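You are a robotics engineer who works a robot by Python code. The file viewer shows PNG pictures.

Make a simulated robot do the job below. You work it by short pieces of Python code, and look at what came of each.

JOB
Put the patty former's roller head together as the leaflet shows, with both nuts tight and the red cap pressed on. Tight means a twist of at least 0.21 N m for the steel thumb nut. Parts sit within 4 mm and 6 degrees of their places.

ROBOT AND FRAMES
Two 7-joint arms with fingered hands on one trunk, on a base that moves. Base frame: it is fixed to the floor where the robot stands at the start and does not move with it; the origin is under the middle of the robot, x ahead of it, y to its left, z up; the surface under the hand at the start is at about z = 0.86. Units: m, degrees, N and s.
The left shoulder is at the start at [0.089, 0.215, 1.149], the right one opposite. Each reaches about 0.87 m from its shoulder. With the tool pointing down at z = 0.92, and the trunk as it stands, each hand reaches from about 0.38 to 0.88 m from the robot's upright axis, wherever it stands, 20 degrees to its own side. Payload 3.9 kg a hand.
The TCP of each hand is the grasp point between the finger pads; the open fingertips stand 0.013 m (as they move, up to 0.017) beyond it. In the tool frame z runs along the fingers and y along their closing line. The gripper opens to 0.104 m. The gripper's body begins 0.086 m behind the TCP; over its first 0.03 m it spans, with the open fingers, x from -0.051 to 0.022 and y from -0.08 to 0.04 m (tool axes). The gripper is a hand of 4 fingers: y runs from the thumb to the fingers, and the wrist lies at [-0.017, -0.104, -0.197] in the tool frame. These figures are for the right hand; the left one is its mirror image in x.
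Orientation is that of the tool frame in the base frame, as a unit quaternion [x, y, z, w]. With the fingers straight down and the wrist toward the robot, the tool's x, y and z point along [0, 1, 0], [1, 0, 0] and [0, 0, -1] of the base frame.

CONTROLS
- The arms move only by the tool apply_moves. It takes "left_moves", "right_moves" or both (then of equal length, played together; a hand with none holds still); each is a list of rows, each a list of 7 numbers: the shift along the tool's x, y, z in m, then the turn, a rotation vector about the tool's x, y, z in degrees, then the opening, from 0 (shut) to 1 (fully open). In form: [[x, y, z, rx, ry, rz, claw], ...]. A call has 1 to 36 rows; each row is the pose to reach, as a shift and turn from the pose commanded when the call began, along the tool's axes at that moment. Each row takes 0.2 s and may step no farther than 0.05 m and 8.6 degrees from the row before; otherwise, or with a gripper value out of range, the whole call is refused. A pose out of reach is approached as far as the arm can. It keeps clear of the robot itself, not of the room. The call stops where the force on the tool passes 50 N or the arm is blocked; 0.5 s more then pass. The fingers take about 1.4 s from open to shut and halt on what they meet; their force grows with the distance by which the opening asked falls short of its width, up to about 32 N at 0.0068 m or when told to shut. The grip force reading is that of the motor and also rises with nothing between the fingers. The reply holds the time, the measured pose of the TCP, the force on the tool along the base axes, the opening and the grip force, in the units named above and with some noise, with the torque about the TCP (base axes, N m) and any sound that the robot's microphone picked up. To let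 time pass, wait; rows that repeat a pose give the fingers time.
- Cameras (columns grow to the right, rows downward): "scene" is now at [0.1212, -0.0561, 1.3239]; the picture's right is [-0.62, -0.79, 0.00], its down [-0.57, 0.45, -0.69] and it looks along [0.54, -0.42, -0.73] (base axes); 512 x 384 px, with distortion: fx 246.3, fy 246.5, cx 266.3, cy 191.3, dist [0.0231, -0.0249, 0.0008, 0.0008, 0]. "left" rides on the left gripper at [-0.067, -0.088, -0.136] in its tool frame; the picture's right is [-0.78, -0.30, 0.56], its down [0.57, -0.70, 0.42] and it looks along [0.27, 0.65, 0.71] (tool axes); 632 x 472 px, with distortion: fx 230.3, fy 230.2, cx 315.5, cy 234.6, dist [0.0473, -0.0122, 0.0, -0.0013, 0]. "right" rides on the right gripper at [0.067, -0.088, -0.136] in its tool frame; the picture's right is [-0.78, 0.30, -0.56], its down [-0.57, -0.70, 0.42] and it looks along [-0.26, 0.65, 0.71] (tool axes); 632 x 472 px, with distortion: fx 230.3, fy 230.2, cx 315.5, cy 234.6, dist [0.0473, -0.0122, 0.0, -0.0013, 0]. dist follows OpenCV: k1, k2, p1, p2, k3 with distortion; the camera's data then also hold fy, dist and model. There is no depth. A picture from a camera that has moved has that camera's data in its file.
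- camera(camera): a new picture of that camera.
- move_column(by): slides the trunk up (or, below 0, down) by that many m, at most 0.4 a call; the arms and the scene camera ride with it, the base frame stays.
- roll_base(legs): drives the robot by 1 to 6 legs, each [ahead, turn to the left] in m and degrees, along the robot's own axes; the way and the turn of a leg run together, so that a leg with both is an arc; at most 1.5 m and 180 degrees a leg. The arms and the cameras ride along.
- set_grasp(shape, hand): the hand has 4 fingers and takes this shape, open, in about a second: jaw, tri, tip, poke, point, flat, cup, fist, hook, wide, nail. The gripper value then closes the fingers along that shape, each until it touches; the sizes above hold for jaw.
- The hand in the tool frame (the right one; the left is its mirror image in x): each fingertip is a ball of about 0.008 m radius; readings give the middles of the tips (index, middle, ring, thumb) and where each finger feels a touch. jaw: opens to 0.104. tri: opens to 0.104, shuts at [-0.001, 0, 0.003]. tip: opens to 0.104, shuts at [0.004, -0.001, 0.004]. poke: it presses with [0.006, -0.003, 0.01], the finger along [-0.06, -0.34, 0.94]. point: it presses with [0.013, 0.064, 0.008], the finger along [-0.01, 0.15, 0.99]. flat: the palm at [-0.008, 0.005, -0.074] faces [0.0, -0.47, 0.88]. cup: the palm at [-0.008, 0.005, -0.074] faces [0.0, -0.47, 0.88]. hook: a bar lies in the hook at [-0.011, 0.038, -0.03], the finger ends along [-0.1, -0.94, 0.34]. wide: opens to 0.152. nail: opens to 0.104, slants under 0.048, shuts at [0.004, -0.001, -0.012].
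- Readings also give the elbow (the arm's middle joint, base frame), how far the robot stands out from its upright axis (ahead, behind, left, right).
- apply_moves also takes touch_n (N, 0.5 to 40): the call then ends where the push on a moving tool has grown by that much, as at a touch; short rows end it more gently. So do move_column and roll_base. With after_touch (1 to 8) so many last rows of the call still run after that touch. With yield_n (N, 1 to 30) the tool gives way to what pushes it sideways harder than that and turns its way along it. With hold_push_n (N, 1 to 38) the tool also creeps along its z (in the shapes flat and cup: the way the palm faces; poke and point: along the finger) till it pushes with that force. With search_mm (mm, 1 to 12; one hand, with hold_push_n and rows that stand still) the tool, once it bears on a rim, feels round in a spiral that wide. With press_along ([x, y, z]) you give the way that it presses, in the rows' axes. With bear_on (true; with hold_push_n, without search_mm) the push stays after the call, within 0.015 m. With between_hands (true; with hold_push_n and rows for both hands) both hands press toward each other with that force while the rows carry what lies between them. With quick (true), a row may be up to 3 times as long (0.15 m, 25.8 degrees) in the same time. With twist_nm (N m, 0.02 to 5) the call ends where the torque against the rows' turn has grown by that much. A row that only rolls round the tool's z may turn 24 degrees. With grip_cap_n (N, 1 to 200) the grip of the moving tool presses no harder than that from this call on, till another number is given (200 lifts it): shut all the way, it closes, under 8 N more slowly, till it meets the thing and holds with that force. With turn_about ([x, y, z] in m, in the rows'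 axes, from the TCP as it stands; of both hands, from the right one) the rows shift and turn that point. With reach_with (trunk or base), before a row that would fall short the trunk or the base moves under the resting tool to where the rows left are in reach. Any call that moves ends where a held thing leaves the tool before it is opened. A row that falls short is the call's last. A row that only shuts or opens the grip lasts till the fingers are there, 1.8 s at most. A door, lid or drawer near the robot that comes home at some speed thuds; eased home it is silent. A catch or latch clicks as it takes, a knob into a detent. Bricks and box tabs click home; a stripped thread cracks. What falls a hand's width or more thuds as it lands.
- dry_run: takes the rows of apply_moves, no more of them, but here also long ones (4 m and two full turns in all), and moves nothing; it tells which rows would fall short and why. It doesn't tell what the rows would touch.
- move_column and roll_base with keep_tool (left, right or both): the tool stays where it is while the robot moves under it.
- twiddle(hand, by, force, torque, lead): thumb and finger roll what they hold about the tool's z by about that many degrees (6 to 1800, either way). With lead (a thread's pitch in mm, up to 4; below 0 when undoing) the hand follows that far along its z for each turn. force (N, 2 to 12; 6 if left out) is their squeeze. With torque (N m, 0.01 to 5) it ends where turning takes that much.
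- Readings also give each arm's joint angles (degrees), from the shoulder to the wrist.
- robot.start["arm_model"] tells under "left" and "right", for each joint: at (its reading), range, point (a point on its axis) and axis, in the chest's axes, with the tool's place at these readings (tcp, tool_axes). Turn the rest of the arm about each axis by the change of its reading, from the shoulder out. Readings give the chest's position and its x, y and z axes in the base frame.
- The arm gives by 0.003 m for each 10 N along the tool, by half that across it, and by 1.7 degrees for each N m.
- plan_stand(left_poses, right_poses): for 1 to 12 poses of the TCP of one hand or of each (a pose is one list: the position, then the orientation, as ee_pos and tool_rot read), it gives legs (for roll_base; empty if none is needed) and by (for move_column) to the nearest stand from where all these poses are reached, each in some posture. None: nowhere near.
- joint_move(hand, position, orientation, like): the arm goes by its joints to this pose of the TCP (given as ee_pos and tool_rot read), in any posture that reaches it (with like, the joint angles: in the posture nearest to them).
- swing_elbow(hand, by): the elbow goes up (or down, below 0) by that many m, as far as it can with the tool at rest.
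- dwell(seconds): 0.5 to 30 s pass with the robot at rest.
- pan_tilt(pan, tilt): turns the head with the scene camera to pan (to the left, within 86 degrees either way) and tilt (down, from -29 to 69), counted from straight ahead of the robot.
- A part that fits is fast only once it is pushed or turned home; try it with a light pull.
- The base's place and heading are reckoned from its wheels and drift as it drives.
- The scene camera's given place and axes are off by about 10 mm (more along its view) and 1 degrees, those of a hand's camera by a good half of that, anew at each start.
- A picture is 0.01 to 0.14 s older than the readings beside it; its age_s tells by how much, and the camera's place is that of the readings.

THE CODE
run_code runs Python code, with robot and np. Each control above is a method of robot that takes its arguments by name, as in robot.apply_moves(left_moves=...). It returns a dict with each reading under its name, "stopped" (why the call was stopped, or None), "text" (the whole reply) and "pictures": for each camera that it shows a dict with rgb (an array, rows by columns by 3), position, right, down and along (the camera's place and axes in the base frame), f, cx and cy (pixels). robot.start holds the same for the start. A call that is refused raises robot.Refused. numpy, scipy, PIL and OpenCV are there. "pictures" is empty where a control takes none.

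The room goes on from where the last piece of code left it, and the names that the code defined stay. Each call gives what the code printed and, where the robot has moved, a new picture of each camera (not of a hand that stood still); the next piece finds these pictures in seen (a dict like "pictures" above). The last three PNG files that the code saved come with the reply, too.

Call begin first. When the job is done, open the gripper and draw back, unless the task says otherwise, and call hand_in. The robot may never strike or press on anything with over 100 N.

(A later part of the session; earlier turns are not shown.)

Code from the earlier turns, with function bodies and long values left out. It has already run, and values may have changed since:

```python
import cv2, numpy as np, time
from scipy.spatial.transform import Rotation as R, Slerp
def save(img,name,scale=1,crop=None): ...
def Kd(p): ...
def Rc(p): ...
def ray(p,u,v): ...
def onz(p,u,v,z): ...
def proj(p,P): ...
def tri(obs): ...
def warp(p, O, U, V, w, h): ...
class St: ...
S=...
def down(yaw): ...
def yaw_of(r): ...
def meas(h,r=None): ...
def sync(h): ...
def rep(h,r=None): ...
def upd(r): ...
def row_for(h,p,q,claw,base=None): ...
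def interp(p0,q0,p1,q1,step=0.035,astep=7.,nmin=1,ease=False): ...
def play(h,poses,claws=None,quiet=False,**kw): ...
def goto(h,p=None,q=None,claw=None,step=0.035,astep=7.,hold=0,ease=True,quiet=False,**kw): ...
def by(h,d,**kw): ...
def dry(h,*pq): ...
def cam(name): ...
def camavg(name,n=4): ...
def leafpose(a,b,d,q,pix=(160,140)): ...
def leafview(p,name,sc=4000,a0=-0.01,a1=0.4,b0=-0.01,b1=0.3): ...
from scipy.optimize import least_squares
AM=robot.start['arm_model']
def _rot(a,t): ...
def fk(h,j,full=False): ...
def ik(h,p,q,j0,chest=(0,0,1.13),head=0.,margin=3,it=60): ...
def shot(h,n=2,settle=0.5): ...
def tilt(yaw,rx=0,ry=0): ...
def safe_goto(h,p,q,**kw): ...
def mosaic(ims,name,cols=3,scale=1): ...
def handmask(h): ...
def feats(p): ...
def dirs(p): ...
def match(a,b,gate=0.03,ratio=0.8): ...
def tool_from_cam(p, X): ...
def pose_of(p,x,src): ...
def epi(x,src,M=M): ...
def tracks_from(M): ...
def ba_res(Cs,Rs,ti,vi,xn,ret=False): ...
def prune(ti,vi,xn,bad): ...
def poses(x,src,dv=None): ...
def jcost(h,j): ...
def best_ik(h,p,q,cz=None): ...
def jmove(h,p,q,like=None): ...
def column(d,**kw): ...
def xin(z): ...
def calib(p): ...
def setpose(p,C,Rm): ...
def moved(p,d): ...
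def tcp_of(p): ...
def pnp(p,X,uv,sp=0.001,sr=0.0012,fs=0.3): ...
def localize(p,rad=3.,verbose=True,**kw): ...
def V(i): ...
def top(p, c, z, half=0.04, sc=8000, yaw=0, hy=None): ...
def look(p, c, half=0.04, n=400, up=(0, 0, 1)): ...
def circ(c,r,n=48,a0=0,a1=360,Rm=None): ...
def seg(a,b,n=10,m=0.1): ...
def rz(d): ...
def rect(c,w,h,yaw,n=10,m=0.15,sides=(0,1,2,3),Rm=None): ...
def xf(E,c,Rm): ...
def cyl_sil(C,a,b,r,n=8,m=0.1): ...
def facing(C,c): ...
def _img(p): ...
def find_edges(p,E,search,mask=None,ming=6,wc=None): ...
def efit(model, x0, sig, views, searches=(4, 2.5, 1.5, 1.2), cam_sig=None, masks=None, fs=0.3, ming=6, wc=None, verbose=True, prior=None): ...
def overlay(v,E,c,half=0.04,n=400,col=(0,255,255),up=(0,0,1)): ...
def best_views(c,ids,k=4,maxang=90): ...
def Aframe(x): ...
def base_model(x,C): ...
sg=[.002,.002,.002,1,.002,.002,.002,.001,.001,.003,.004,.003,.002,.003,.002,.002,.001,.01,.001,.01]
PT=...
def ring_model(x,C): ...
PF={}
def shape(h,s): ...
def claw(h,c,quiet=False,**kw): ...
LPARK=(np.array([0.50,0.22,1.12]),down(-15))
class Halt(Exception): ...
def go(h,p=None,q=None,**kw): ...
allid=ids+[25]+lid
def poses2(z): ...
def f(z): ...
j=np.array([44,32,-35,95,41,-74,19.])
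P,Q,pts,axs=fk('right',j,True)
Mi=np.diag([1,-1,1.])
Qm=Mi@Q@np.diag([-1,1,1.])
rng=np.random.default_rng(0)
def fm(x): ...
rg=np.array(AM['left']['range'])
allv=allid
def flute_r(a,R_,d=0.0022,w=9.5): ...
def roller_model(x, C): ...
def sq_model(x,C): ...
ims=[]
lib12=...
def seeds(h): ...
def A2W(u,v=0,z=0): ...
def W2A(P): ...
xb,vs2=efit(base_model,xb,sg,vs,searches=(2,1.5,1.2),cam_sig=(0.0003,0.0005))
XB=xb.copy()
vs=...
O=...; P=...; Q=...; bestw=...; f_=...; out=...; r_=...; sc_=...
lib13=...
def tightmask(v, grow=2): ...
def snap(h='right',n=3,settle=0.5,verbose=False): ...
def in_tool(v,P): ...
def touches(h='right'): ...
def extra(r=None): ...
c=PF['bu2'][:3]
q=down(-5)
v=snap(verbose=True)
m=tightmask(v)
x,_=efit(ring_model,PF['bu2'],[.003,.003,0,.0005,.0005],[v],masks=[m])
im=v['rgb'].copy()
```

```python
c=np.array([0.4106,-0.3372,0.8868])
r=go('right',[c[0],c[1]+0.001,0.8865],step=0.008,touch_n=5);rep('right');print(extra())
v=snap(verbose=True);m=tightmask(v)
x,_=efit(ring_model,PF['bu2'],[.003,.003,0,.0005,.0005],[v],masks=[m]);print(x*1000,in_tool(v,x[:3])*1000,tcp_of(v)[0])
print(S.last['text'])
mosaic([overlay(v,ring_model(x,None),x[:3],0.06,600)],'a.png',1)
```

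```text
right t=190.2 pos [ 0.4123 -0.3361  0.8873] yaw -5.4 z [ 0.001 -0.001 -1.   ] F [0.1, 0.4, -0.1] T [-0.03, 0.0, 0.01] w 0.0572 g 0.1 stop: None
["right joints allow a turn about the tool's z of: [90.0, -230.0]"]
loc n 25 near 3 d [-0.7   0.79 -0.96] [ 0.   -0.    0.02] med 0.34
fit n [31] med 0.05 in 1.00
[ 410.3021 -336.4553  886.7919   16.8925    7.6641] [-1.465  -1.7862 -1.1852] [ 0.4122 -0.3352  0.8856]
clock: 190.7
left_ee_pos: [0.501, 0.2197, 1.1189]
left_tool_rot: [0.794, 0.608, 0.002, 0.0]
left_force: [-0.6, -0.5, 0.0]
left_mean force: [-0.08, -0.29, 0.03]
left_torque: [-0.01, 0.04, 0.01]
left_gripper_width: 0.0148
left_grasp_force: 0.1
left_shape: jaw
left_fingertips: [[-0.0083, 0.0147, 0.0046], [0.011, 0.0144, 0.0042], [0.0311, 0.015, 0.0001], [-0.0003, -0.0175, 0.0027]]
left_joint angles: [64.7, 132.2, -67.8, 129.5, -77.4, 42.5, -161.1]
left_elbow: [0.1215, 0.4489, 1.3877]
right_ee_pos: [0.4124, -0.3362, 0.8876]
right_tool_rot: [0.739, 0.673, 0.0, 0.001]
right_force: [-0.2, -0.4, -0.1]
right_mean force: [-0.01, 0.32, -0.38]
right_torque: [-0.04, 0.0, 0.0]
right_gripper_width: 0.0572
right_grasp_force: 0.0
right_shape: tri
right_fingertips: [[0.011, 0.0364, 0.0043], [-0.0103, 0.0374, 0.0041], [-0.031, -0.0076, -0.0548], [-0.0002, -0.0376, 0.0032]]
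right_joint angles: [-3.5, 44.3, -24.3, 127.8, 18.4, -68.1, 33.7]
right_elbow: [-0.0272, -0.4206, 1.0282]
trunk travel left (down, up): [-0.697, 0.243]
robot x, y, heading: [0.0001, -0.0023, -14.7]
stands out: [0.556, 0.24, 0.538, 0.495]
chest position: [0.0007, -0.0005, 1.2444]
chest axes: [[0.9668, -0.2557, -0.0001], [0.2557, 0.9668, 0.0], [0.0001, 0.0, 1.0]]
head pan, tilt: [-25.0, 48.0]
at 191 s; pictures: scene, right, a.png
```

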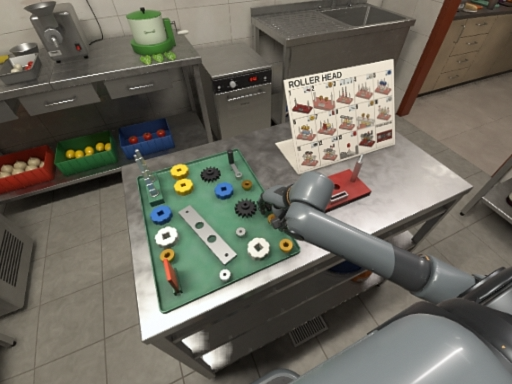

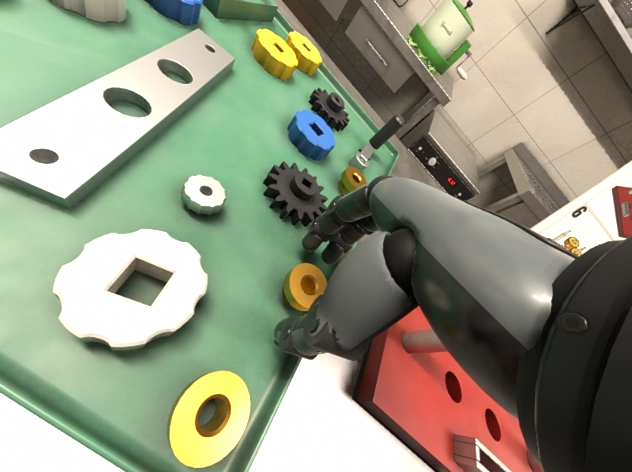

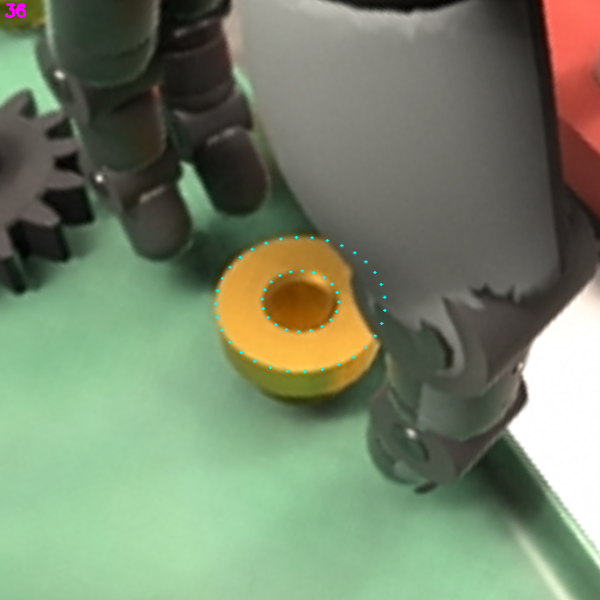

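```python
lib14 = r'''
def roller_edges(c,yaw,sq,R_=0.0285,Rm=None):
    E=[rect([0,0,0],sq,sq,0,6,0.15)]+[circ([0,0,0],R_,3,45*k+22.5-8,45*k+22.5+8) for k in range(8)]
    return xf(np.vstack(E),np.array(c[:3]),rz(yaw) if Rm is None else Rm@rz(yaw))
def bridge_edges(c,yaw,L,W,hr,sr,Rm=None):
    E=[rect([0,0,0],L,W,0,20,0.04,(1,3)),rect([0,0,0],L,W,0,6,0.12,(0,2))]+[circ([s*0.03,0,0],hr,20) for s in(1,-1)]+[circ([s*0.095,0,0],sr,12) for s in(1,-1)]
    return xf(np.vstack(E),np.array(c[:3]),rz(yaw) if Rm is None else Rm@rz(yaw))
def scene_edges(C,skip=()):
    E=[f(C) for k,f in SCENE.items() if k not in skip]
    return np.vstack(E) if E else np.zeros((0,6))
def localize2(sh,skip=(),verbose=False,mask=None,maxd=0.42):
    feats(sh);c=calib(sh);_img(c)
    try:
        v=localize(c,verbose=False,sp=0.0004,sr=0.001);X=v['locX'];uv=v['locuv']
    except Exception: v=c;X=np.zeros((0,3));uv=np.zeros((0,2))
    m=tightmask(c,3) if mask is None else mask
    E=scene_edges(c['position'],skip);Q=(E[:,:3]-c['position'])@Rc(c)
    E=E[(Q[:,2]>0.04)&(np.linalg.norm(Q,axis=1)<maxd)&(abs(Q[:,0])<1.4*Q[:,2])&(abs(Q[:,1])<1.05*Q[:,2])]
    d=np.r_[np.zeros(3),R.from_matrix(Rc(v)@Rc(c).T).as_rotvec()];sg=np.r_[[0.0006]*3,[0.001]*3];n=0
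    for srch in(3,1.8,1.2):
        if len(E): o=find_edges(moved(c,d),E,srch,m,8);k=o[2];n=k.sum()
        def f(z):
            w=moved(c,z*sg)
            return np.r_[((proj(w,E[k,:3])-o[0][k])*o[1][k]).sum(1) if len(E) else [],0.8*(proj(w,X)-uv).ravel() if len(X) else [],z*0.6]
        r=least_squares(f,d/sg,loss='cauchy',f_scale=max(0.3,srch/5));d=r.x*sg
    if verbose: print('loc edges',n,'sift',len(X),'d',(d[:3]*1000).round(2),np.degrees(d[3:]).round(2),'med %.2f'%np.median(abs(r.fun[:max(n,1)])))
    return moved(c,d)
def snap(h='right',n=3,settle=0.5,verbose=False,skip=()):
    sh=shot(h,n,settle);v=localize2(sh,skip,verbose)
    sh['Cba']=v['position'];sh['Rba']=Rc(v)
    return v
'''
open('/workdir/lib14.py','w').write(lib14)
exec(lib14)
SCENE={}
SCENE['base']=lambda C:base_model(XB,C)
for k in['bu1','bu3','bu4','n1','n2']: SCENE[k]=(lambda x:lambda C:ring_model(x,C))(PF[k].copy())
for k in['w1','w2','b1','b2','y1','y2']:
    vs=[V(i) for i in best_views(PF[k][:3],allv,10,55)]
    x,_=efit(lambda x,C:roller_edges(x[:3],x[3],x[4],x[5]),[*PF[k][:5],0.0287],[.002,.002,.002,4,.001,.001],vs,searches=(2,1.5,1.2));PF[k]=x;print(k,x[:3]*1000,x[3],x[4:]*1000)
    SCENE[k]=(lambda x:lambda C:roller_edges(x[:3],x[3],x[4],x[5]))(x.copy())
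c=(PT['brA']+PT['brB'])/2;d=PT['brB']-PT['brA']
vs=[V(i) for i in best_views(c,allv,12,50)]
x,_=efit(lambda x,C:bridge_edges(x[:3],*x[3:]),[*c,np.degrees(np.arctan2(d[1],d[0])),0.222,0.04,0.0122,0.0045],[.002,.002,.002,2,.004,.002,.001,.001],vs);PF['bridge']=x;print('bridge',x[:3]*1000,x[3],x[4:]*1000)
SCENE['bridge']=(lambda x:lambda C:bridge_edges(x[:3],*x[3:]))(x.copy())
for i in(35,36):
    v=localize2(S.shots[i],verbose=True);m=tightmask(v)
    x,_=efit(ring_model,PF['bu2'],[.003,.003,0,.0005,.0005],[v],masks=[m]);print(x*1000,in_tool(v,x[:3])*1000,tcp_of(v)[0])
im=v['rgb'].copy();im=cv2.resize(im,None,fx=2,fy=2,interpolation=cv2.INTER_CUBIC)
E=scene_edges(v['position']);E=E[(E[:,:3]-v['position'])@v['along']>0.05]
for u in proj(v,E[:,:3]):
    if abs(u).max()<2000: cv2.circle(im,(int(u[0]*2+0.5+0.5),int(u[1]*2+1)),1,(255,0,255),-1)
save(im,'a.png')
```

```text
fit n [43, 35, 48, 48, 48, 48, 48, 48, 48, 48] med 0.20 in 0.83
w1 [555.4361 -80.9048 884.3122] 77.68690445973733 [17.9982 29.5045]
fit n [45, 48, 45, 48, 42, 31, 43, 48, 48, 48] med 0.25 in 0.80
w2 [ 369.6661 -247.7504  884.6691] 1.4367404845021705 [18.1807 29.2862]
fit n [47, 41, 45, 47, 47, 47, 48, 47, 46, 47] med 0.14 in 0.92
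b1 [ 598.8353 -292.8646  884.2105] 69.5052964736478 [16.0948 29.0919]
fit n [48, 47, 47, 48, 47, 41, 45, 48] med 0.17 in 0.88
b2 [ 636.349  -101.4362  884.4398] 85.45101619171352 [15.9444 29.1534]
fit n [48, 48, 48, 48, 48, 48, 48, 48] med 0.17 in 0.91
y1 [ 767.6185 -226.3064  884.6262] 80.36052207521337 [12.8116 29.4807]
fit n [45, 48, 48, 48, 39, 46, 48, 48, 48, 48] med 0.13 in 0.93
y2 [ 695.3913 -203.8044  884.2027] 78.56778203707448 [12.925  29.4979]
fit n [77, 65, 116, 91, 90, 86, 116, 114, 116, 114, 91, 116] med 0.17 in 0.89
bridge [ 504.484  -169.0497  875.2362] 3.270600287858764 [224.6219  40.0439  12.2893   4.5974]
loc edges 577 sift 32 d [ 0.65  0.14 -0.83] [ 0.05 -0.03  0.04] med 0.18
fit n [45] med 0.07 in 1.00
[ 410.6822 -336.8925  886.7919   17.0256    7.7077] [-2.031  -0.4306 39.2463] [ 0.4112 -0.3349  0.926 ]
loc edges 452 sift 25 d [-0.44  0.78 -0.67] [-0.06  0.03  0.03] med 0.24
fit n [31] med 0.05 in 1.00
[ 410.6711 -336.7641  886.7919   16.9307    7.6818] [-1.6084 -1.5941 -0.8685] [ 0.4124 -0.3353  0.8859]
at 191 s; pictures: a.png
```

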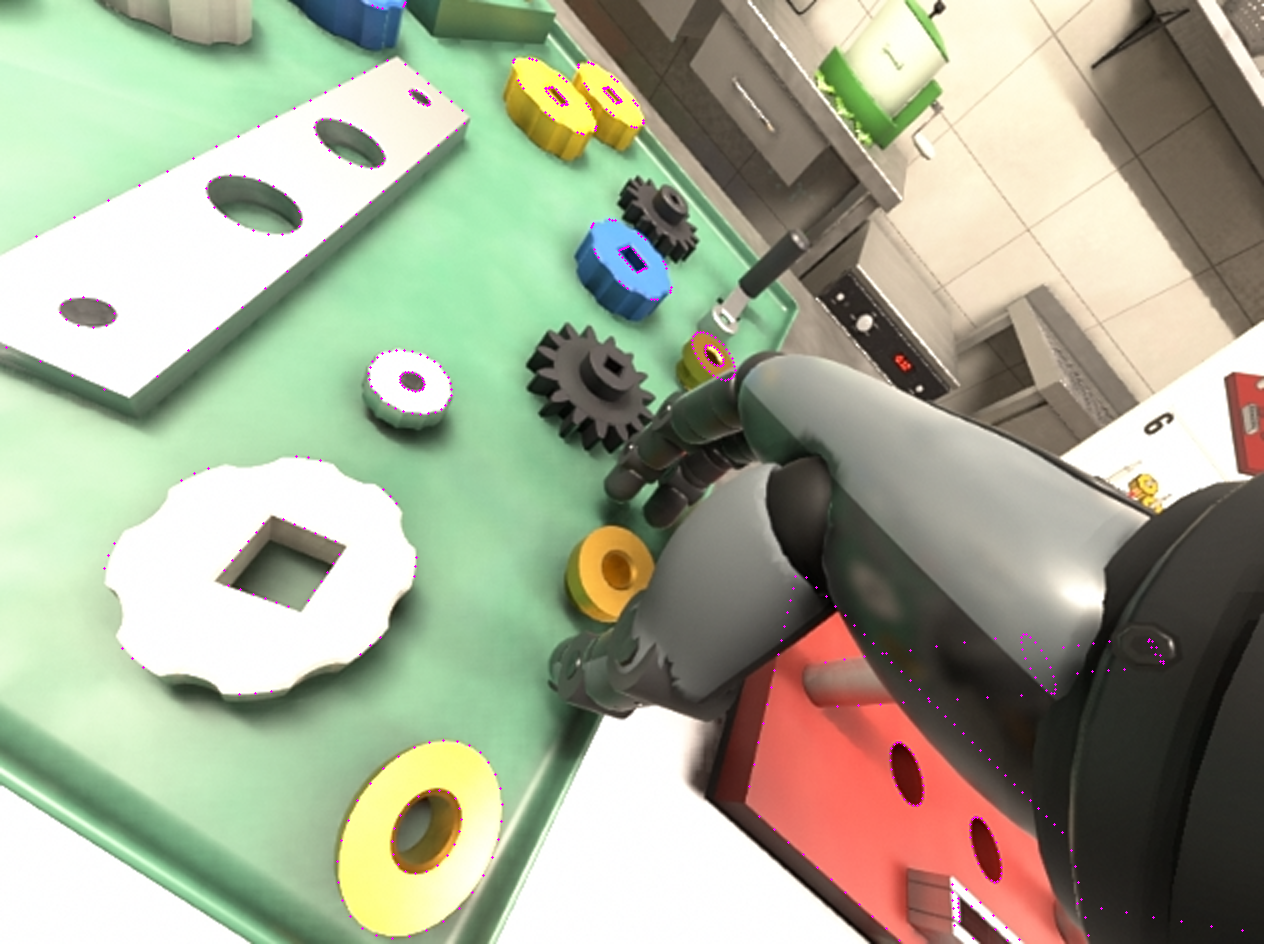

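```python
by('right',[-0.002,0,0],quiet=True)
r=claw('right',0.0,grip_cap_n=10);print(extra(),r['right_fingertips'])
v=snap(verbose=True);m=tightmask(v);print(S.last['text'][S.last['text'].find('right_ee'):S.last['text'].find('trunk')])
x,_=efit(ring_model,[*x[:3],0.01695,0.00768],[.003,.003,0,.0003,.0003],[v],masks=[m]);print(x*1000,in_tool(v,x[:3])*1000,tcp_of(v)[0])
im1=overlay(v,ring_model(x,None),x[:3],0.05,600);inh=in_tool(v,x[:3])
go('right',S.cmd['right'][0]+[0,0,0.04],step=0.01);rep('right')
v=snap(verbose=True);m=tightmask(v);p_,q_=tcp_of(v)
x,_=efit(ring_model,[*(p_+q_.apply(inh)),0.01695,0.00768],[.003,.003,0,.0003,.0003],[v],masks=[m]);print(x*1000,in_tool(v,x[:3])*1000,tcp_of(v)[0])
mosaic([im1,overlay(v,ring_model(x,None),x[:3],0.05,600)],'a.png',2)
```

```text
right t=193.4 pos [ 0.409  -0.3358  0.885 ] yaw -5.4 z [ 0.003 -0.003 -1.   ] F [-0.2, -0.2, -0.2] T [0.02, -0.02, -0.02] w 0.0255 g 9.9 stop: None
["right joints allow a turn about the tool's z of: [90.0, -230.0]"] [[0.0084, 0.0201, 0.0044], [-0.0108, 0.0194, 0.0046], [-0.0302, -0.0067, -0.0602], [0.0, -0.0229, 0.0027]]
loc edges 461 sift 27 d [-0.33  0.54 -0.03] [ 0.04 -0.07 -0.01] med 0.27
right_ee_pos: [0.409, -0.3358, 0.8851]
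right_tool_rot: [0.739, 0.673, 0.0, 0.001]
right_force: [-0.1, -0.1, -0.4]
right_mean force: [-0.01, 0.29, 0.09]
right_torque: [0.01, 0.03, 0.03]
right_gripper_width: 0.0255
right_grasp_force: 9.8
right_shape: tri
right_fingertips: [[0.0084, 0.0201, 0.0044], [-0.0108, 0.0194, 0.0046], [-0.03, -0.0055, -0.0629], [0.0, -0.0229, 0.0027]]
right_touch: [[0.0068, 0.014, 0.0035], [-0.0077, 0.0143, 0.0043], -, [0.0008, -0.0159, 0.0029]]
right_joint angles: [-4.1, 44.4, -24.2, 128.2, 18.2, -68.0, 33.8]
right_elbow: [-0.0326, -0.425, 1.0311]

fit n [23] med 0.07 in 1.00
[ 409.7341 -337.1722  886.7919   16.9268    7.7089] [-2.259   0.5893 -1.2613] [ 0.4094 -0.3349  0.8855]
right t=195.4 pos [ 0.4082 -0.3353  0.9266] yaw -5.4 z [ 0.001 -0.001 -1.   ] F [0.6, -0.3, -1.5] T [0.01, -0.01, -0.02] w 0.0255 g 9.7 stop: None
loc edges 596 sift 32 d [-0.13  0.72 -0.85] [-0.04 -0.03  0.  ] med 0.22
fit n [25] med 0.07 in 0.96
[ 408.5125 -336.6771  926.4923   17.0081    7.6769] [-2.0631  0.5636 -1.2615] [ 0.4081 -0.3346  0.9252]
at 196 s; pictures: scene, right, a.png
```

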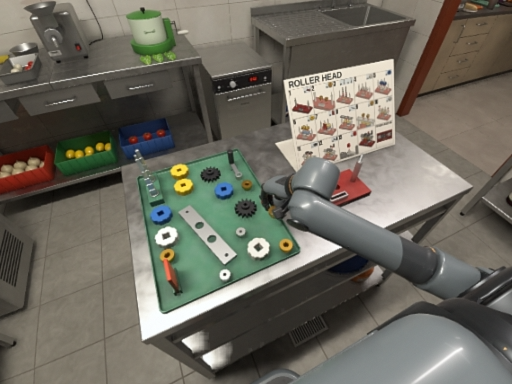

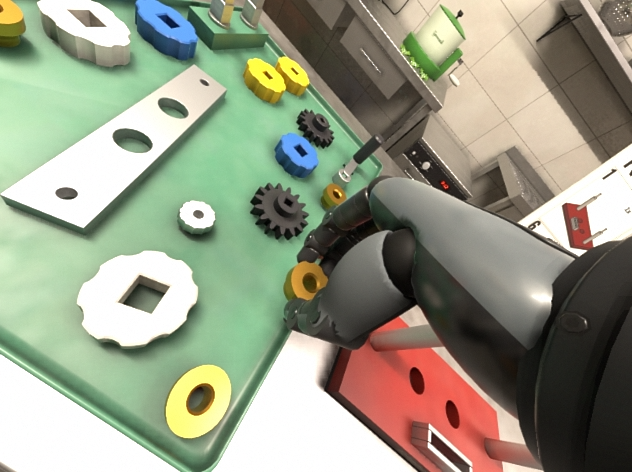

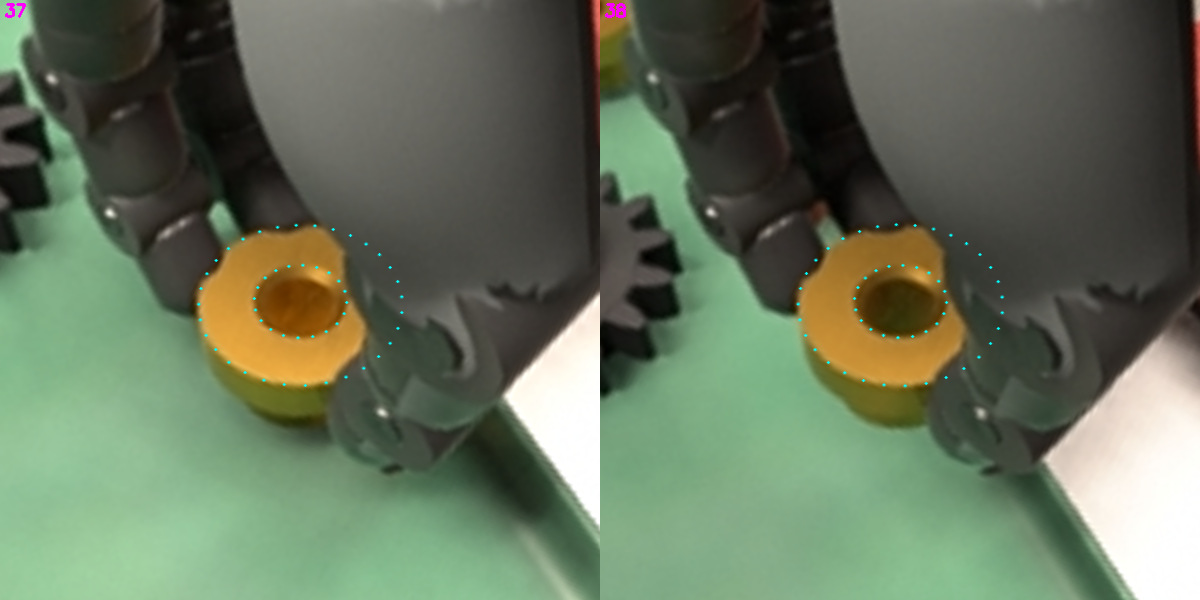

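```python
lib15 = r'''
def servo(target,inh,h='right',tol=0.0005,n=5,zt=0.0015,skip=(),gain=0.85,target_fn=None):
    for k in range(n):
        v=snap(h,2,skip=skip);p,q=tcp_of(v)
        e=np.array(target)-(p+q.apply(inh));print('  servo err',(e*1000).round(2))
        if np.linalg.norm(e[:2])<tol and abs(e[2])<zt: break
        if k<n-1: go(h,S.cmd[h][0]+e*np.array([gain,gain,1]),step=0.01)
    return v,e
def over(h,p,q,zs=1.06):
    p0,q0=S.cmd[h]
    if p0[2]<zs: go(h,[p0[0],p0[1],zs])
    go(h,[p[0],p[1],max(zs,p[2])],q)
def mforce(h='right',t=0.8):
    r=upd(robot.dwell(seconds=t));return np.array(r[h+'_mean force'])
'''
open('/workdir/lib15.py','w').write(lib15)
exec(lib15)
inh=in_tool(v,x[:3]);q=down(-40)
T=A2W(-0.030,0,0.026);p=T-q.apply(inh)
over('right',p,q,1.04)
go('right',p+[0,0,0.02],step=0.02);go('right',p,step=0.008,touch_n=5);rep('right')
v,e=servo(T,inh)
m=tightmask(v);p_,q_=tcp_of(v)
x,_=efit(ring_model,[*(p_+q_.apply(inh)),0.01695,0.00768],[.003,.003,0,.0003,.0003],[v],masks=[m]);print(W2A(x[:3])*1000,in_tool(v,x[:3])*1000)
mosaic([overlay(v,[ring_model(x,None),base_model(XB,v['position'])],x[:3],0.06,800)],'a.png',1)
```

```text
right t=203.1 pos [ 0.3953 -0.5106  0.9057] yaw -40.2 z [-0.001  0.002 -1.   ] F [0.2, -0.1, -2.4] T [0.02, 0.01, 0.02] w 0.0254 g 9.8 stop: None
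  servo err [-1.86 -1.32  0.05]
  servo err [ 0.71 -0.4   0.87]
  servo err [0.35 1.07 0.27]
  servo err [ 0.29  0.5  -0.57]
  servo err [-0.54 -0.09 -0.05]
fit n [28] med 0.12 in 0.86
[-30.508    0.5612  26.0536] [-1.7796  0.5008 -1.2614]
at 208 s; pictures: scene, right, a.png
```

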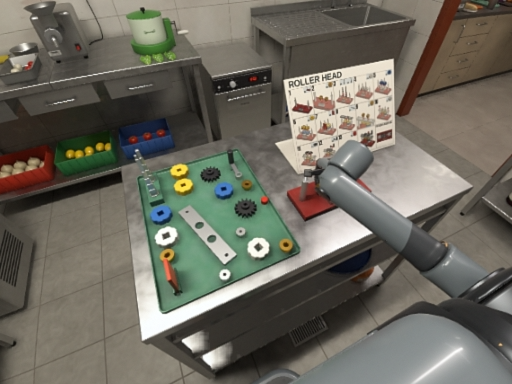

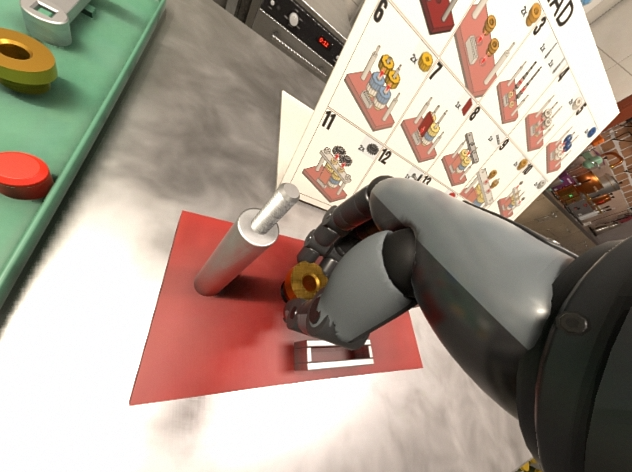

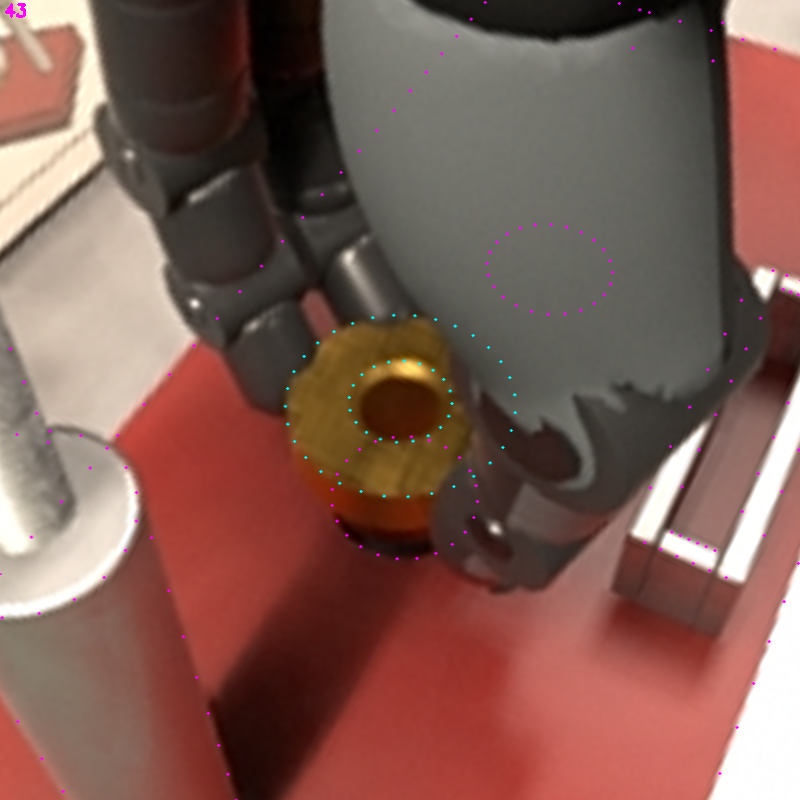

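```python
F0=mforce();print(F0)
r=go('right',S.cmd['right'][0]+[-0.0004,-0.0003,-0.0118],step=0.002,touch_n=4,ease=False);rep('right');print(extra())
print(mforce()-F0)
v=snap(verbose=True);m=tightmask(v);p_,q_=tcp_of(v);print(W2A(p_+q_.apply(inh))*1000)
x,_=efit(ring_model,[*(p_+q_.apply(inh)),0.01695,0.00768],[.003,.003,0,.0003,.0003],[v],masks=[m]);print(W2A(x[:3])*1000,in_tool(v,x[:3])*1000)
mosaic([overlay(v,[ring_model(x,None),base_model(XB,v['position'])],x[:3],0.06,600)],'a.png',1)
```

```text
[ 0.21 -0.31 -1.03]
right t=210.1 pos [ 0.3934 -0.5133  0.8954] yaw -40.2 z [-0.001  0.002 -1.   ] F [0.2, 0.2, -0.4] T [0.0, 0.0, -0.01] w 0.0254 g 9.8 stop: None
["right joints allow a turn about the tool's z of: [180.0, -230.0]"]
[-0.11  0.17  0.29]
loc edges 146 sift 93 d [ 0.46 -0.25  0.25] [ 0.03 -0.16  0.03] med 0.20
[-29.3749   0.0314  14.8206]
fit n [28] med 0.13 in 0.89
[-29.6286   0.0388  14.8206] [-1.8304  0.462  -1.2615]
at 211 s; pictures: scene, right, a.png
```

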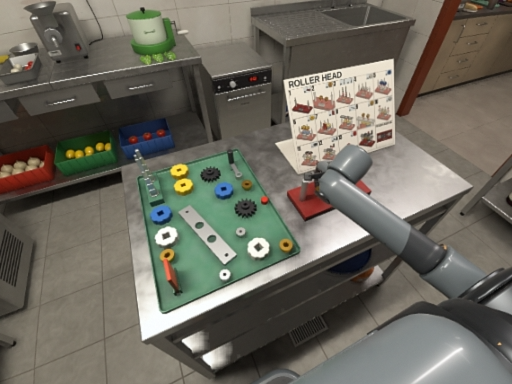

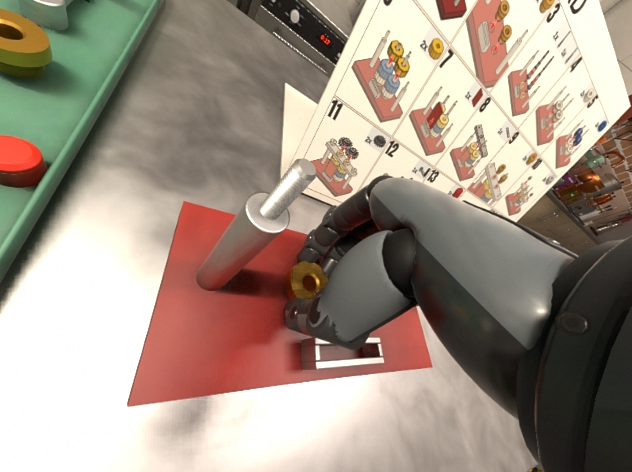

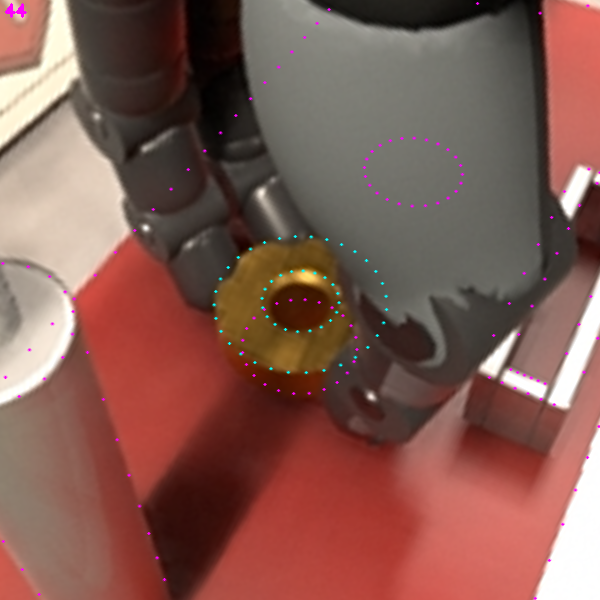

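```python
r=go('right',S.cmd['right'][0]+[0,0,-0.005],step=0.001,touch_n=3,ease=False);rep('right');print(extra());print(mforce()-F0)
v=snap();p_,q_=tcp_of(v);print(W2A(p_+q_.apply(inh))*1000)
r=claw('right',0.38);print(extra())
go('right',S.cmd['right'][0]+[0,0,0.03],step=0.008)
v1=snap();go('right',S.cmd['right'][0]+[0,0,0.11]);v2=snap()
x,_=efit(ring_model,[*A2W(-0.03,0,0.010),0.01695,0.00768],[.002,.002,0.003,.0003,.0003],[v1,v2],masks=[tightmask(v1),tightmask(v2)]);print(W2A(x[:3])*1000,x[3:]*1000,efit.sd*1000)
mosaic([overlay(w,[ring_model(x,None)],x[:3],0.04,600) for w in(v1,v2)],'a.png',2)
```

```text
right t=212.6 pos [ 0.3946 -0.5127  0.895 ] yaw -40.2 z [-0.001  0.002 -1.   ] F [-0.6, 0.1, 0.8] T [0.01, 0.0, 0.01] w 0.0254 g 10.3 stop: stopped in row 3 (right hand): the force on the tool changed by as much as was asked; the commanded pose now lies on the row's line, as far along as the tool got
["right joints allow a turn about the tool's z of: [180.0, -230.0]", "stopped in row 3 (right hand): the force on the tool changed by as much as was asked; the commanded pose now lies on the row's line, as far along as the tool got"]
[-0.29  0.72  1.42]
[-30.077    0.0637  14.5435]
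right t=215.9 pos [ 0.3939 -0.514   0.8948] yaw -40.2 z [-0.001  0.002 -1.   ] F [0.3, 0.2, 0.1] T [0.04, -0.01, -0.02] w 0.0401 g 0.0 stop: None
["right joints allow a turn about the tool's z of: [180.0, -230.0]"]
fit n [44, 52] med 0.21 in 0.96
[-30.5411   0.3033   9.3308] [17.2248  7.3721] [0.1022 0.3138 0.6153 0.0927 0.0997]
at 220 s; pictures: scene, right, a.png
```

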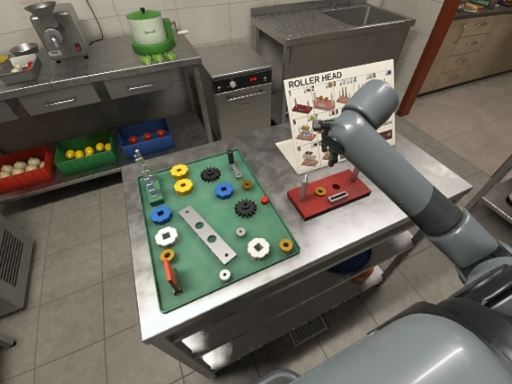

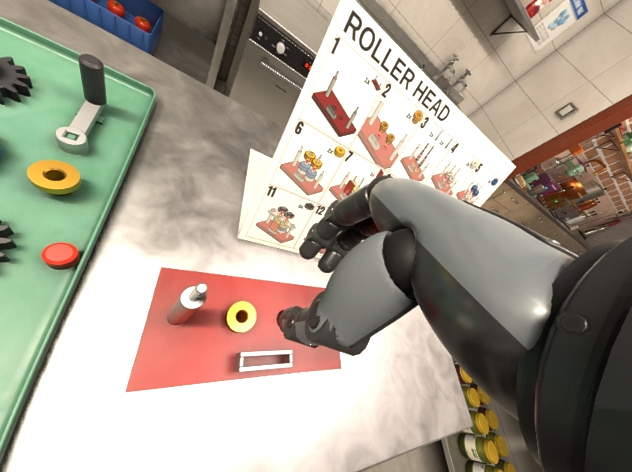

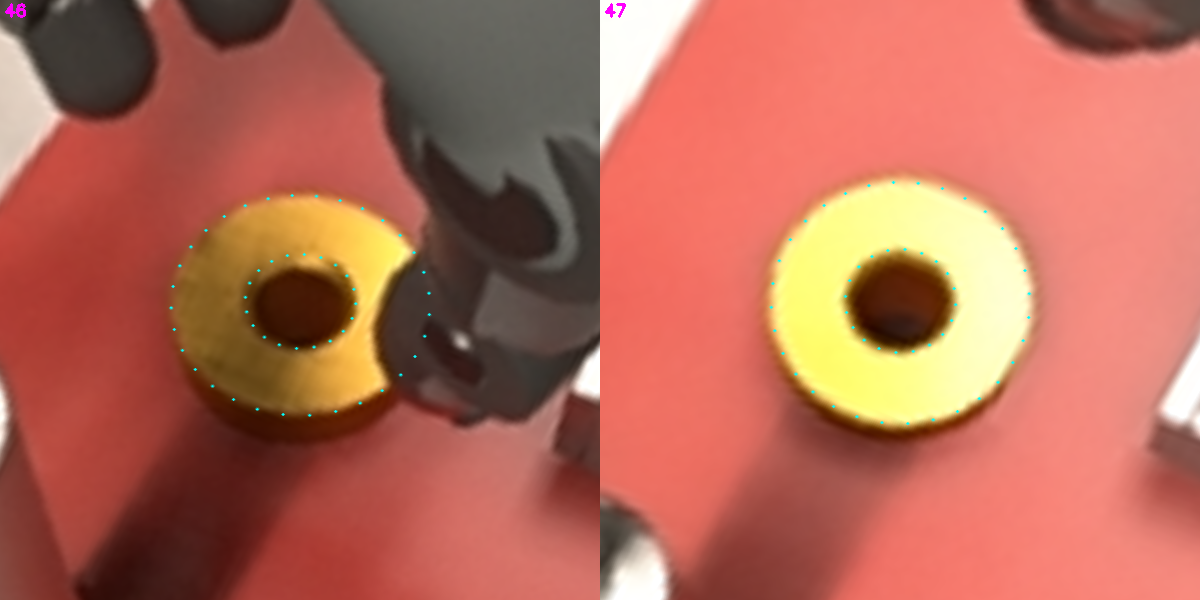

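```python
lib16 = r'''
def play(h,poses,claws=None,quiet=False,**kw):
    if claws is None: claws=[S.claw[h]]*len(poses)
    r=None
    for i in range(0,len(poses),36):
        ch=poses[i:i+36]; cl=claws[i:i+36];prev=S.cmd[h]
        rows=[row_for(h,p,q,c) for (p,q),c in zip(ch,cl)]
        r=upd(robot.apply_moves(**{h+'_moves':rows},**kw))
        S.claw[h]=cl[-1]
        if r['stopped'] or any(k in kw for k in('hold_push_n','yield_n')):
            pm,qm=meas(h);path=[prev]+list(ch)
            norot=all((q.inv()*prev[1]).magnitude()<1e-6 for _,q in ch)
            if r['stopped'] and "row's line" in r['stopped'] and norot and 'hold_push_n' not in kw:
                best=None
                for (a,_),(b,_) in zip(path[:-1],path[1:]):
                    t=np.clip((pm-a)@(b-a)/max((b-a)@(b-a),1e-12),0,1);c=a+(b-a)*t
                    if best is None or np.linalg.norm(c-pm)<np.linalg.norm(best-pm):best=c
                S.cmd[h]=(best,prev[1])
            elif norot and 'yield_n' not in kw and np.degrees((qm.inv()*prev[1]).magnitude())<1.5: S.cmd[h]=(pm,prev[1])
            else: sync(h)
            if r['stopped']: break
        else:
            S.cmd[h]=(np.array(ch[-1][0],float),ch[-1][1])
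            pm,qm=meas(h)
            if np.linalg.norm(pm-ch[-1][0])>0.008 or np.degrees((qm.inv()*ch[-1][1]).magnitude())>3:
                print('!! off target',pm-ch[-1][0],np.degrees((qm.inv()*ch[-1][1]).magnitude()));print(extra()); sync(h); break
    if not quiet: rep(h)
    return r
def approach(c,q,off,op,h='right',zs=1.04,name=None,hover=0.035):
    # bring tool so that world point c lies at tool offset off
    if name: SCENE.pop(name,None)
    p=np.array(c[:3])-q.apply(off)
    S.claw[h]=op
    over(h,p,q,zs)
    go(h,p+[0,0,hover],step=0.025)
    v,e=servo(np.array(c[:3])+[0,0,hover],off,h,tol=0.001,n=2,zt=0.002)
    r=go(h,S.cmd[h][0]+[0,0,-hover]+e,step=0.006,touch_n=4)
    if r['stopped']: rep(h);raise Halt('touch on the way down')
    v,e=servo(c[:3],off,h,tol=0.001,n=3,zt=0.0008)
    return v
def grip(n,h='right'):
    claw(h,0.0,grip_cap_n=n,quiet=True);r=upd(robot.dwell(seconds=0.5))
    print('grip w',r[h+'_gripper_width'],'g',r[h+'_grasp_force'],'F',r[h+'_mean force'],'touch',r.get(h+'_touch'),'tips',r[h+'_fingertips'])
def fit_held_ring(v,inh,ro=0.01695,ri=0.00768):
    p_,q_=tcp_of(v)
    x,_=efit(ring_model,[*(p_+q_.apply(inh)),ro,ri],[.002,.002,0,.0002,.0002],[v],masks=[tightmask(v)],searches=(3,2,1.2))
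    return x,in_tool(v,x[:3])
'''
open('/workdir/lib16.py','w').write(lib16)
exec(lib16)
c=PF['bu1'][:3].copy();c[2]=0.8869
v=approach(c,down(30),np.array([-0.0018,0.0005,0.0]),0.48,name='bu1')
grip(10)
v=snap();i0=in_tool(v,c);x,inh=fit_held_ring(v,i0);print(x*1000,inh*1000);im1=overlay(v,ring_model(x,None),x[:3],0.05,500)
go('right',S.cmd['right'][0]+[0,0,0.04],step=0.01)
v=snap();x,inh=fit_held_ring(v,inh);print(inh*1000,mforce())
mosaic([im1,overlay(v,ring_model(x,None),x[:3],0.05,500)],'a.png',2)
```

```text
servo err [0.83 0.83 0.69]
  servo err [ 0.9  -0.6  -0.21]
  servo err [-0.78  0.92 -0.16]
  servo err [-0.76 -0.62 -0.02]
grip w 0.0264 g 7.9 F [0.02, -0.34, 0.16] touch [[0.0052, 0.0149, 0.004], [-0.0096, 0.015, 0.0043], None, [-0.001, -0.0169, 0.0028]] tips [[0.009, 0.0195, 0.004], [-0.011, 0.0214, 0.0041], [-0.0294, -0.0062, -0.0596], [0.0003, -0.0221, 0.0032]]
fit n [22] med 0.07 in 1.00
[ 569.3354 -361.0781  886.9      17.0834    7.7096] [-2.9819  0.757   0.0075]
fit n [24] med 0.06 in 0.96
[-3.1405  0.5809  0.0089] [-0.15  0.15 -1.16]
at 236 s; pictures: scene, right, a.png
```

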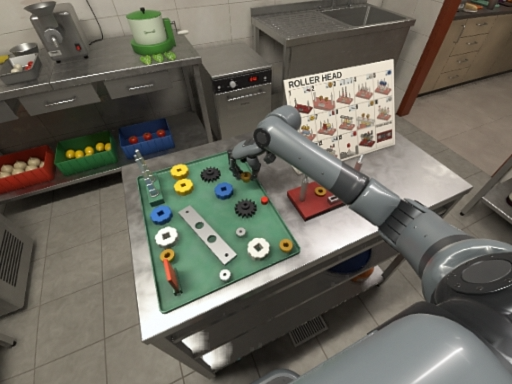

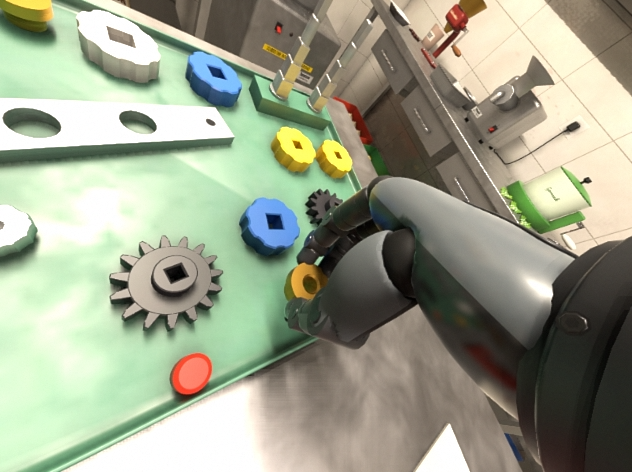

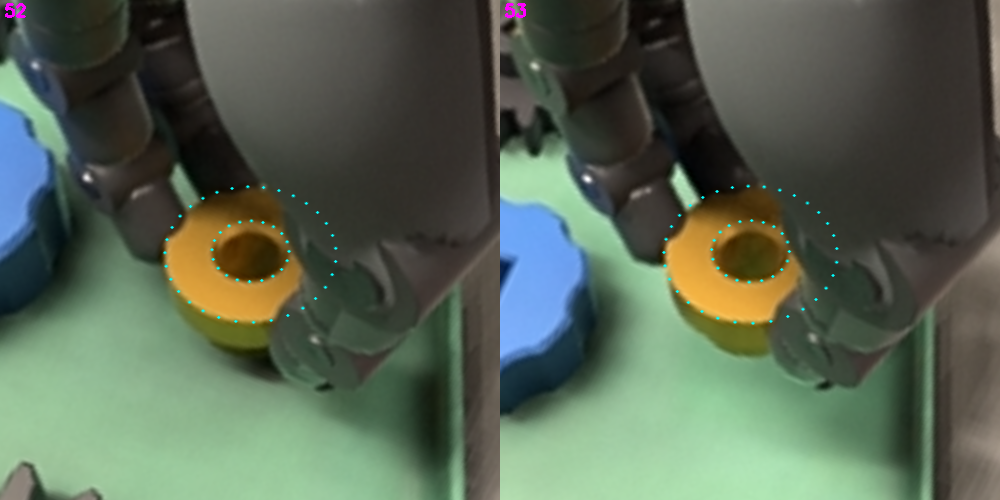

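```python
SCENE['buL']=lambda C:ring_model([*A2W(-0.030,0,0.010),0.0171,0.0075],C)
q=down(15);T=A2W(0.030,0,0.026);p=T-q.apply(inh)
over('right',p,q,1.05)
LOBS=(np.array([0.44,-0.27,1.03]),tilt(-58,-25,0))
for pp,qq in(LPARK,LOBS,(np.array([0.50,0.12,1.10]),tilt(-40,-25,0)),(np.array([0.48,-0.1,1.08]),tilt(-50,-25,0))):
    print(best_ik('left',pp,qq))
```

```text
(None, None)
(array([ 42.826 ,  27.8322, -64.2766, 118.7654,   6.5633, -58.5162,  51.7645]), 0.31057449620844835)
(None, None)
(array([ 14.4643,  30.2951, -32.6461, 141.    ,  16.4151, -70.8025,  24.2323]), 1.0176071407800962)
at 240 s; pictures: scene, right
```

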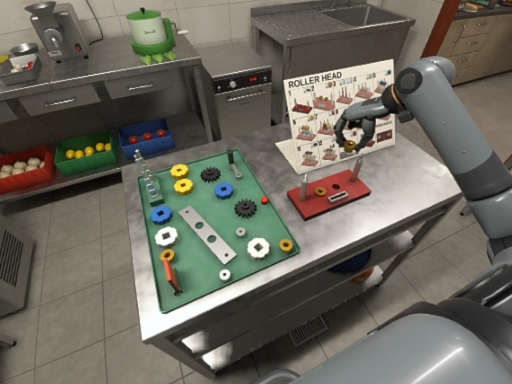

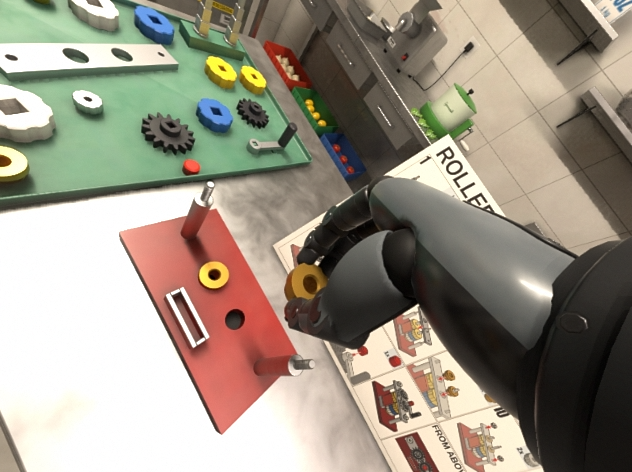

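```python
LPARK=(np.array([0.59,0.27,1.10]),down(-15))
j,c=best_ik('left',*LPARK);print(j,c)
jmove('left',*LPARK,j)
LMID=(np.array([0.52,-0.05,1.10]),tilt(-40,-15,0))
def left_in(obs=None):
    obs=obs or LOBS
    go('left',*LMID);go('left',*obs)
def left_out():
    go('left',*LMID);go('left',*LPARK)
left_in();print(S.last['left_joint angles'])
vl=snap('left',verbose=True)
save(look(vl,A2W(0.0,0,0.12),0.2,1000)[0],'a.png')
```

```text
[ -4.1177  69.146   18.7095 125.7547  63.8072 -80.2201  26.0305] 0.6475527299747489
left t=244.2 pos [0.5904 0.2694 1.0993] yaw -14.9 z [ 0.004 -0.002 -1.   ] F [0.9, 0.3, -0.3] T [0.01, -0.02, 0.02] w 0.0148 g 0.0 stop: None
[-4.1, 67.5, 18.6, 125.9, 62.4, -80.7, 25.6]
[39.5, 25.1, -61.9, 117.9, 6.0, -59.2, 47.4]
loc edges 377 sift 139 d [-0.91 -0.54 -0.41] [-0.02  0.01 -0.01] med 0.25
at 250 s; pictures: scene, left, a.png
```

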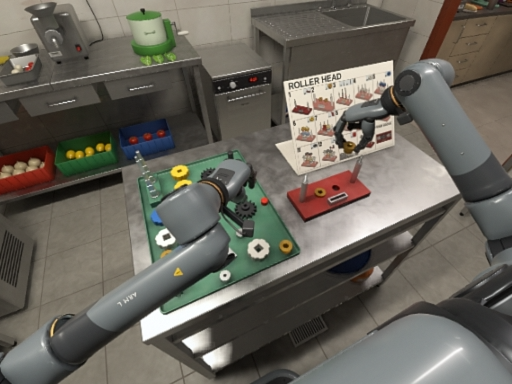

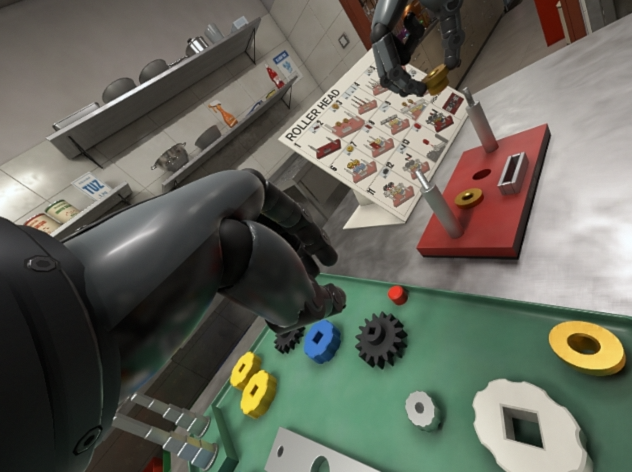

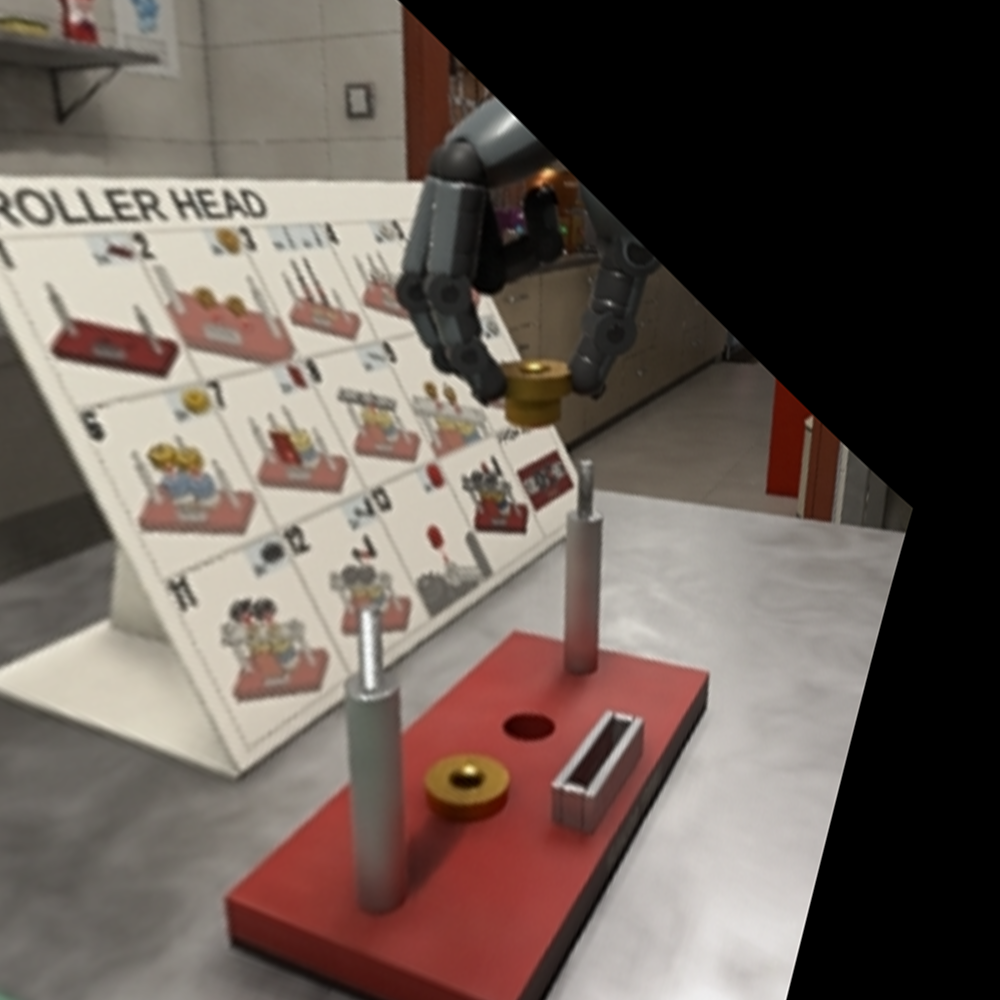

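```python
r=go('right',p,step=0.005,touch_n=4);rep('right')
if not r['stopped']:
    v,e=servo(T,inh,n=4)
    x,inh2=fit_held_ring(v,inh);print(W2A(x[:3])*1000,inh2*1000)
vl=snap('left',verbose=True)
xl,_=efit(ring_model,[*x[:3],0.01695,0.0075],[.002,.002,0.002,.0002,.0002],[v,vl],masks=[tightmask(v),None]);print('two views',W2A(xl[:3])*1000)
mosaic([overlay(vl,ring_model(x,None),A2W(0.03,0,0.08),0.11,900),overlay(v,ring_model(x,None),x[:3],0.08,900)],'a.png',2)
```

```text
right t=256.2 pos [ 0.3779 -0.5726  0.906 ] yaw 15.3 z [ 0.002 -0.007 -1.   ] F [-0.1, 1.3, -0.8] T [-0.03, -0.03, 0.01] w 0.025 g 9.6 stop: None
  servo err [0.86 1.73 1.35]
  servo err [ 0.14 -0.9   0.57]
  servo err [ 0.46  0.35 -0.33]
  servo err [0.27 0.58 0.25]
fit n [25] med 0.10 in 1.00
[30.8535 -0.1076 25.7501] [-3.3294  0.4685  0.0105]
loc edges 359 sift 137 d [-0.96 -0.51 -0.49] [-0.01  0.   -0.  ] med 0.24
fit n [26, 40] med 0.14 in 0.91
two views [30.8545 -0.2184 25.9522]
at 261 s; pictures: scene, right, a.png
```

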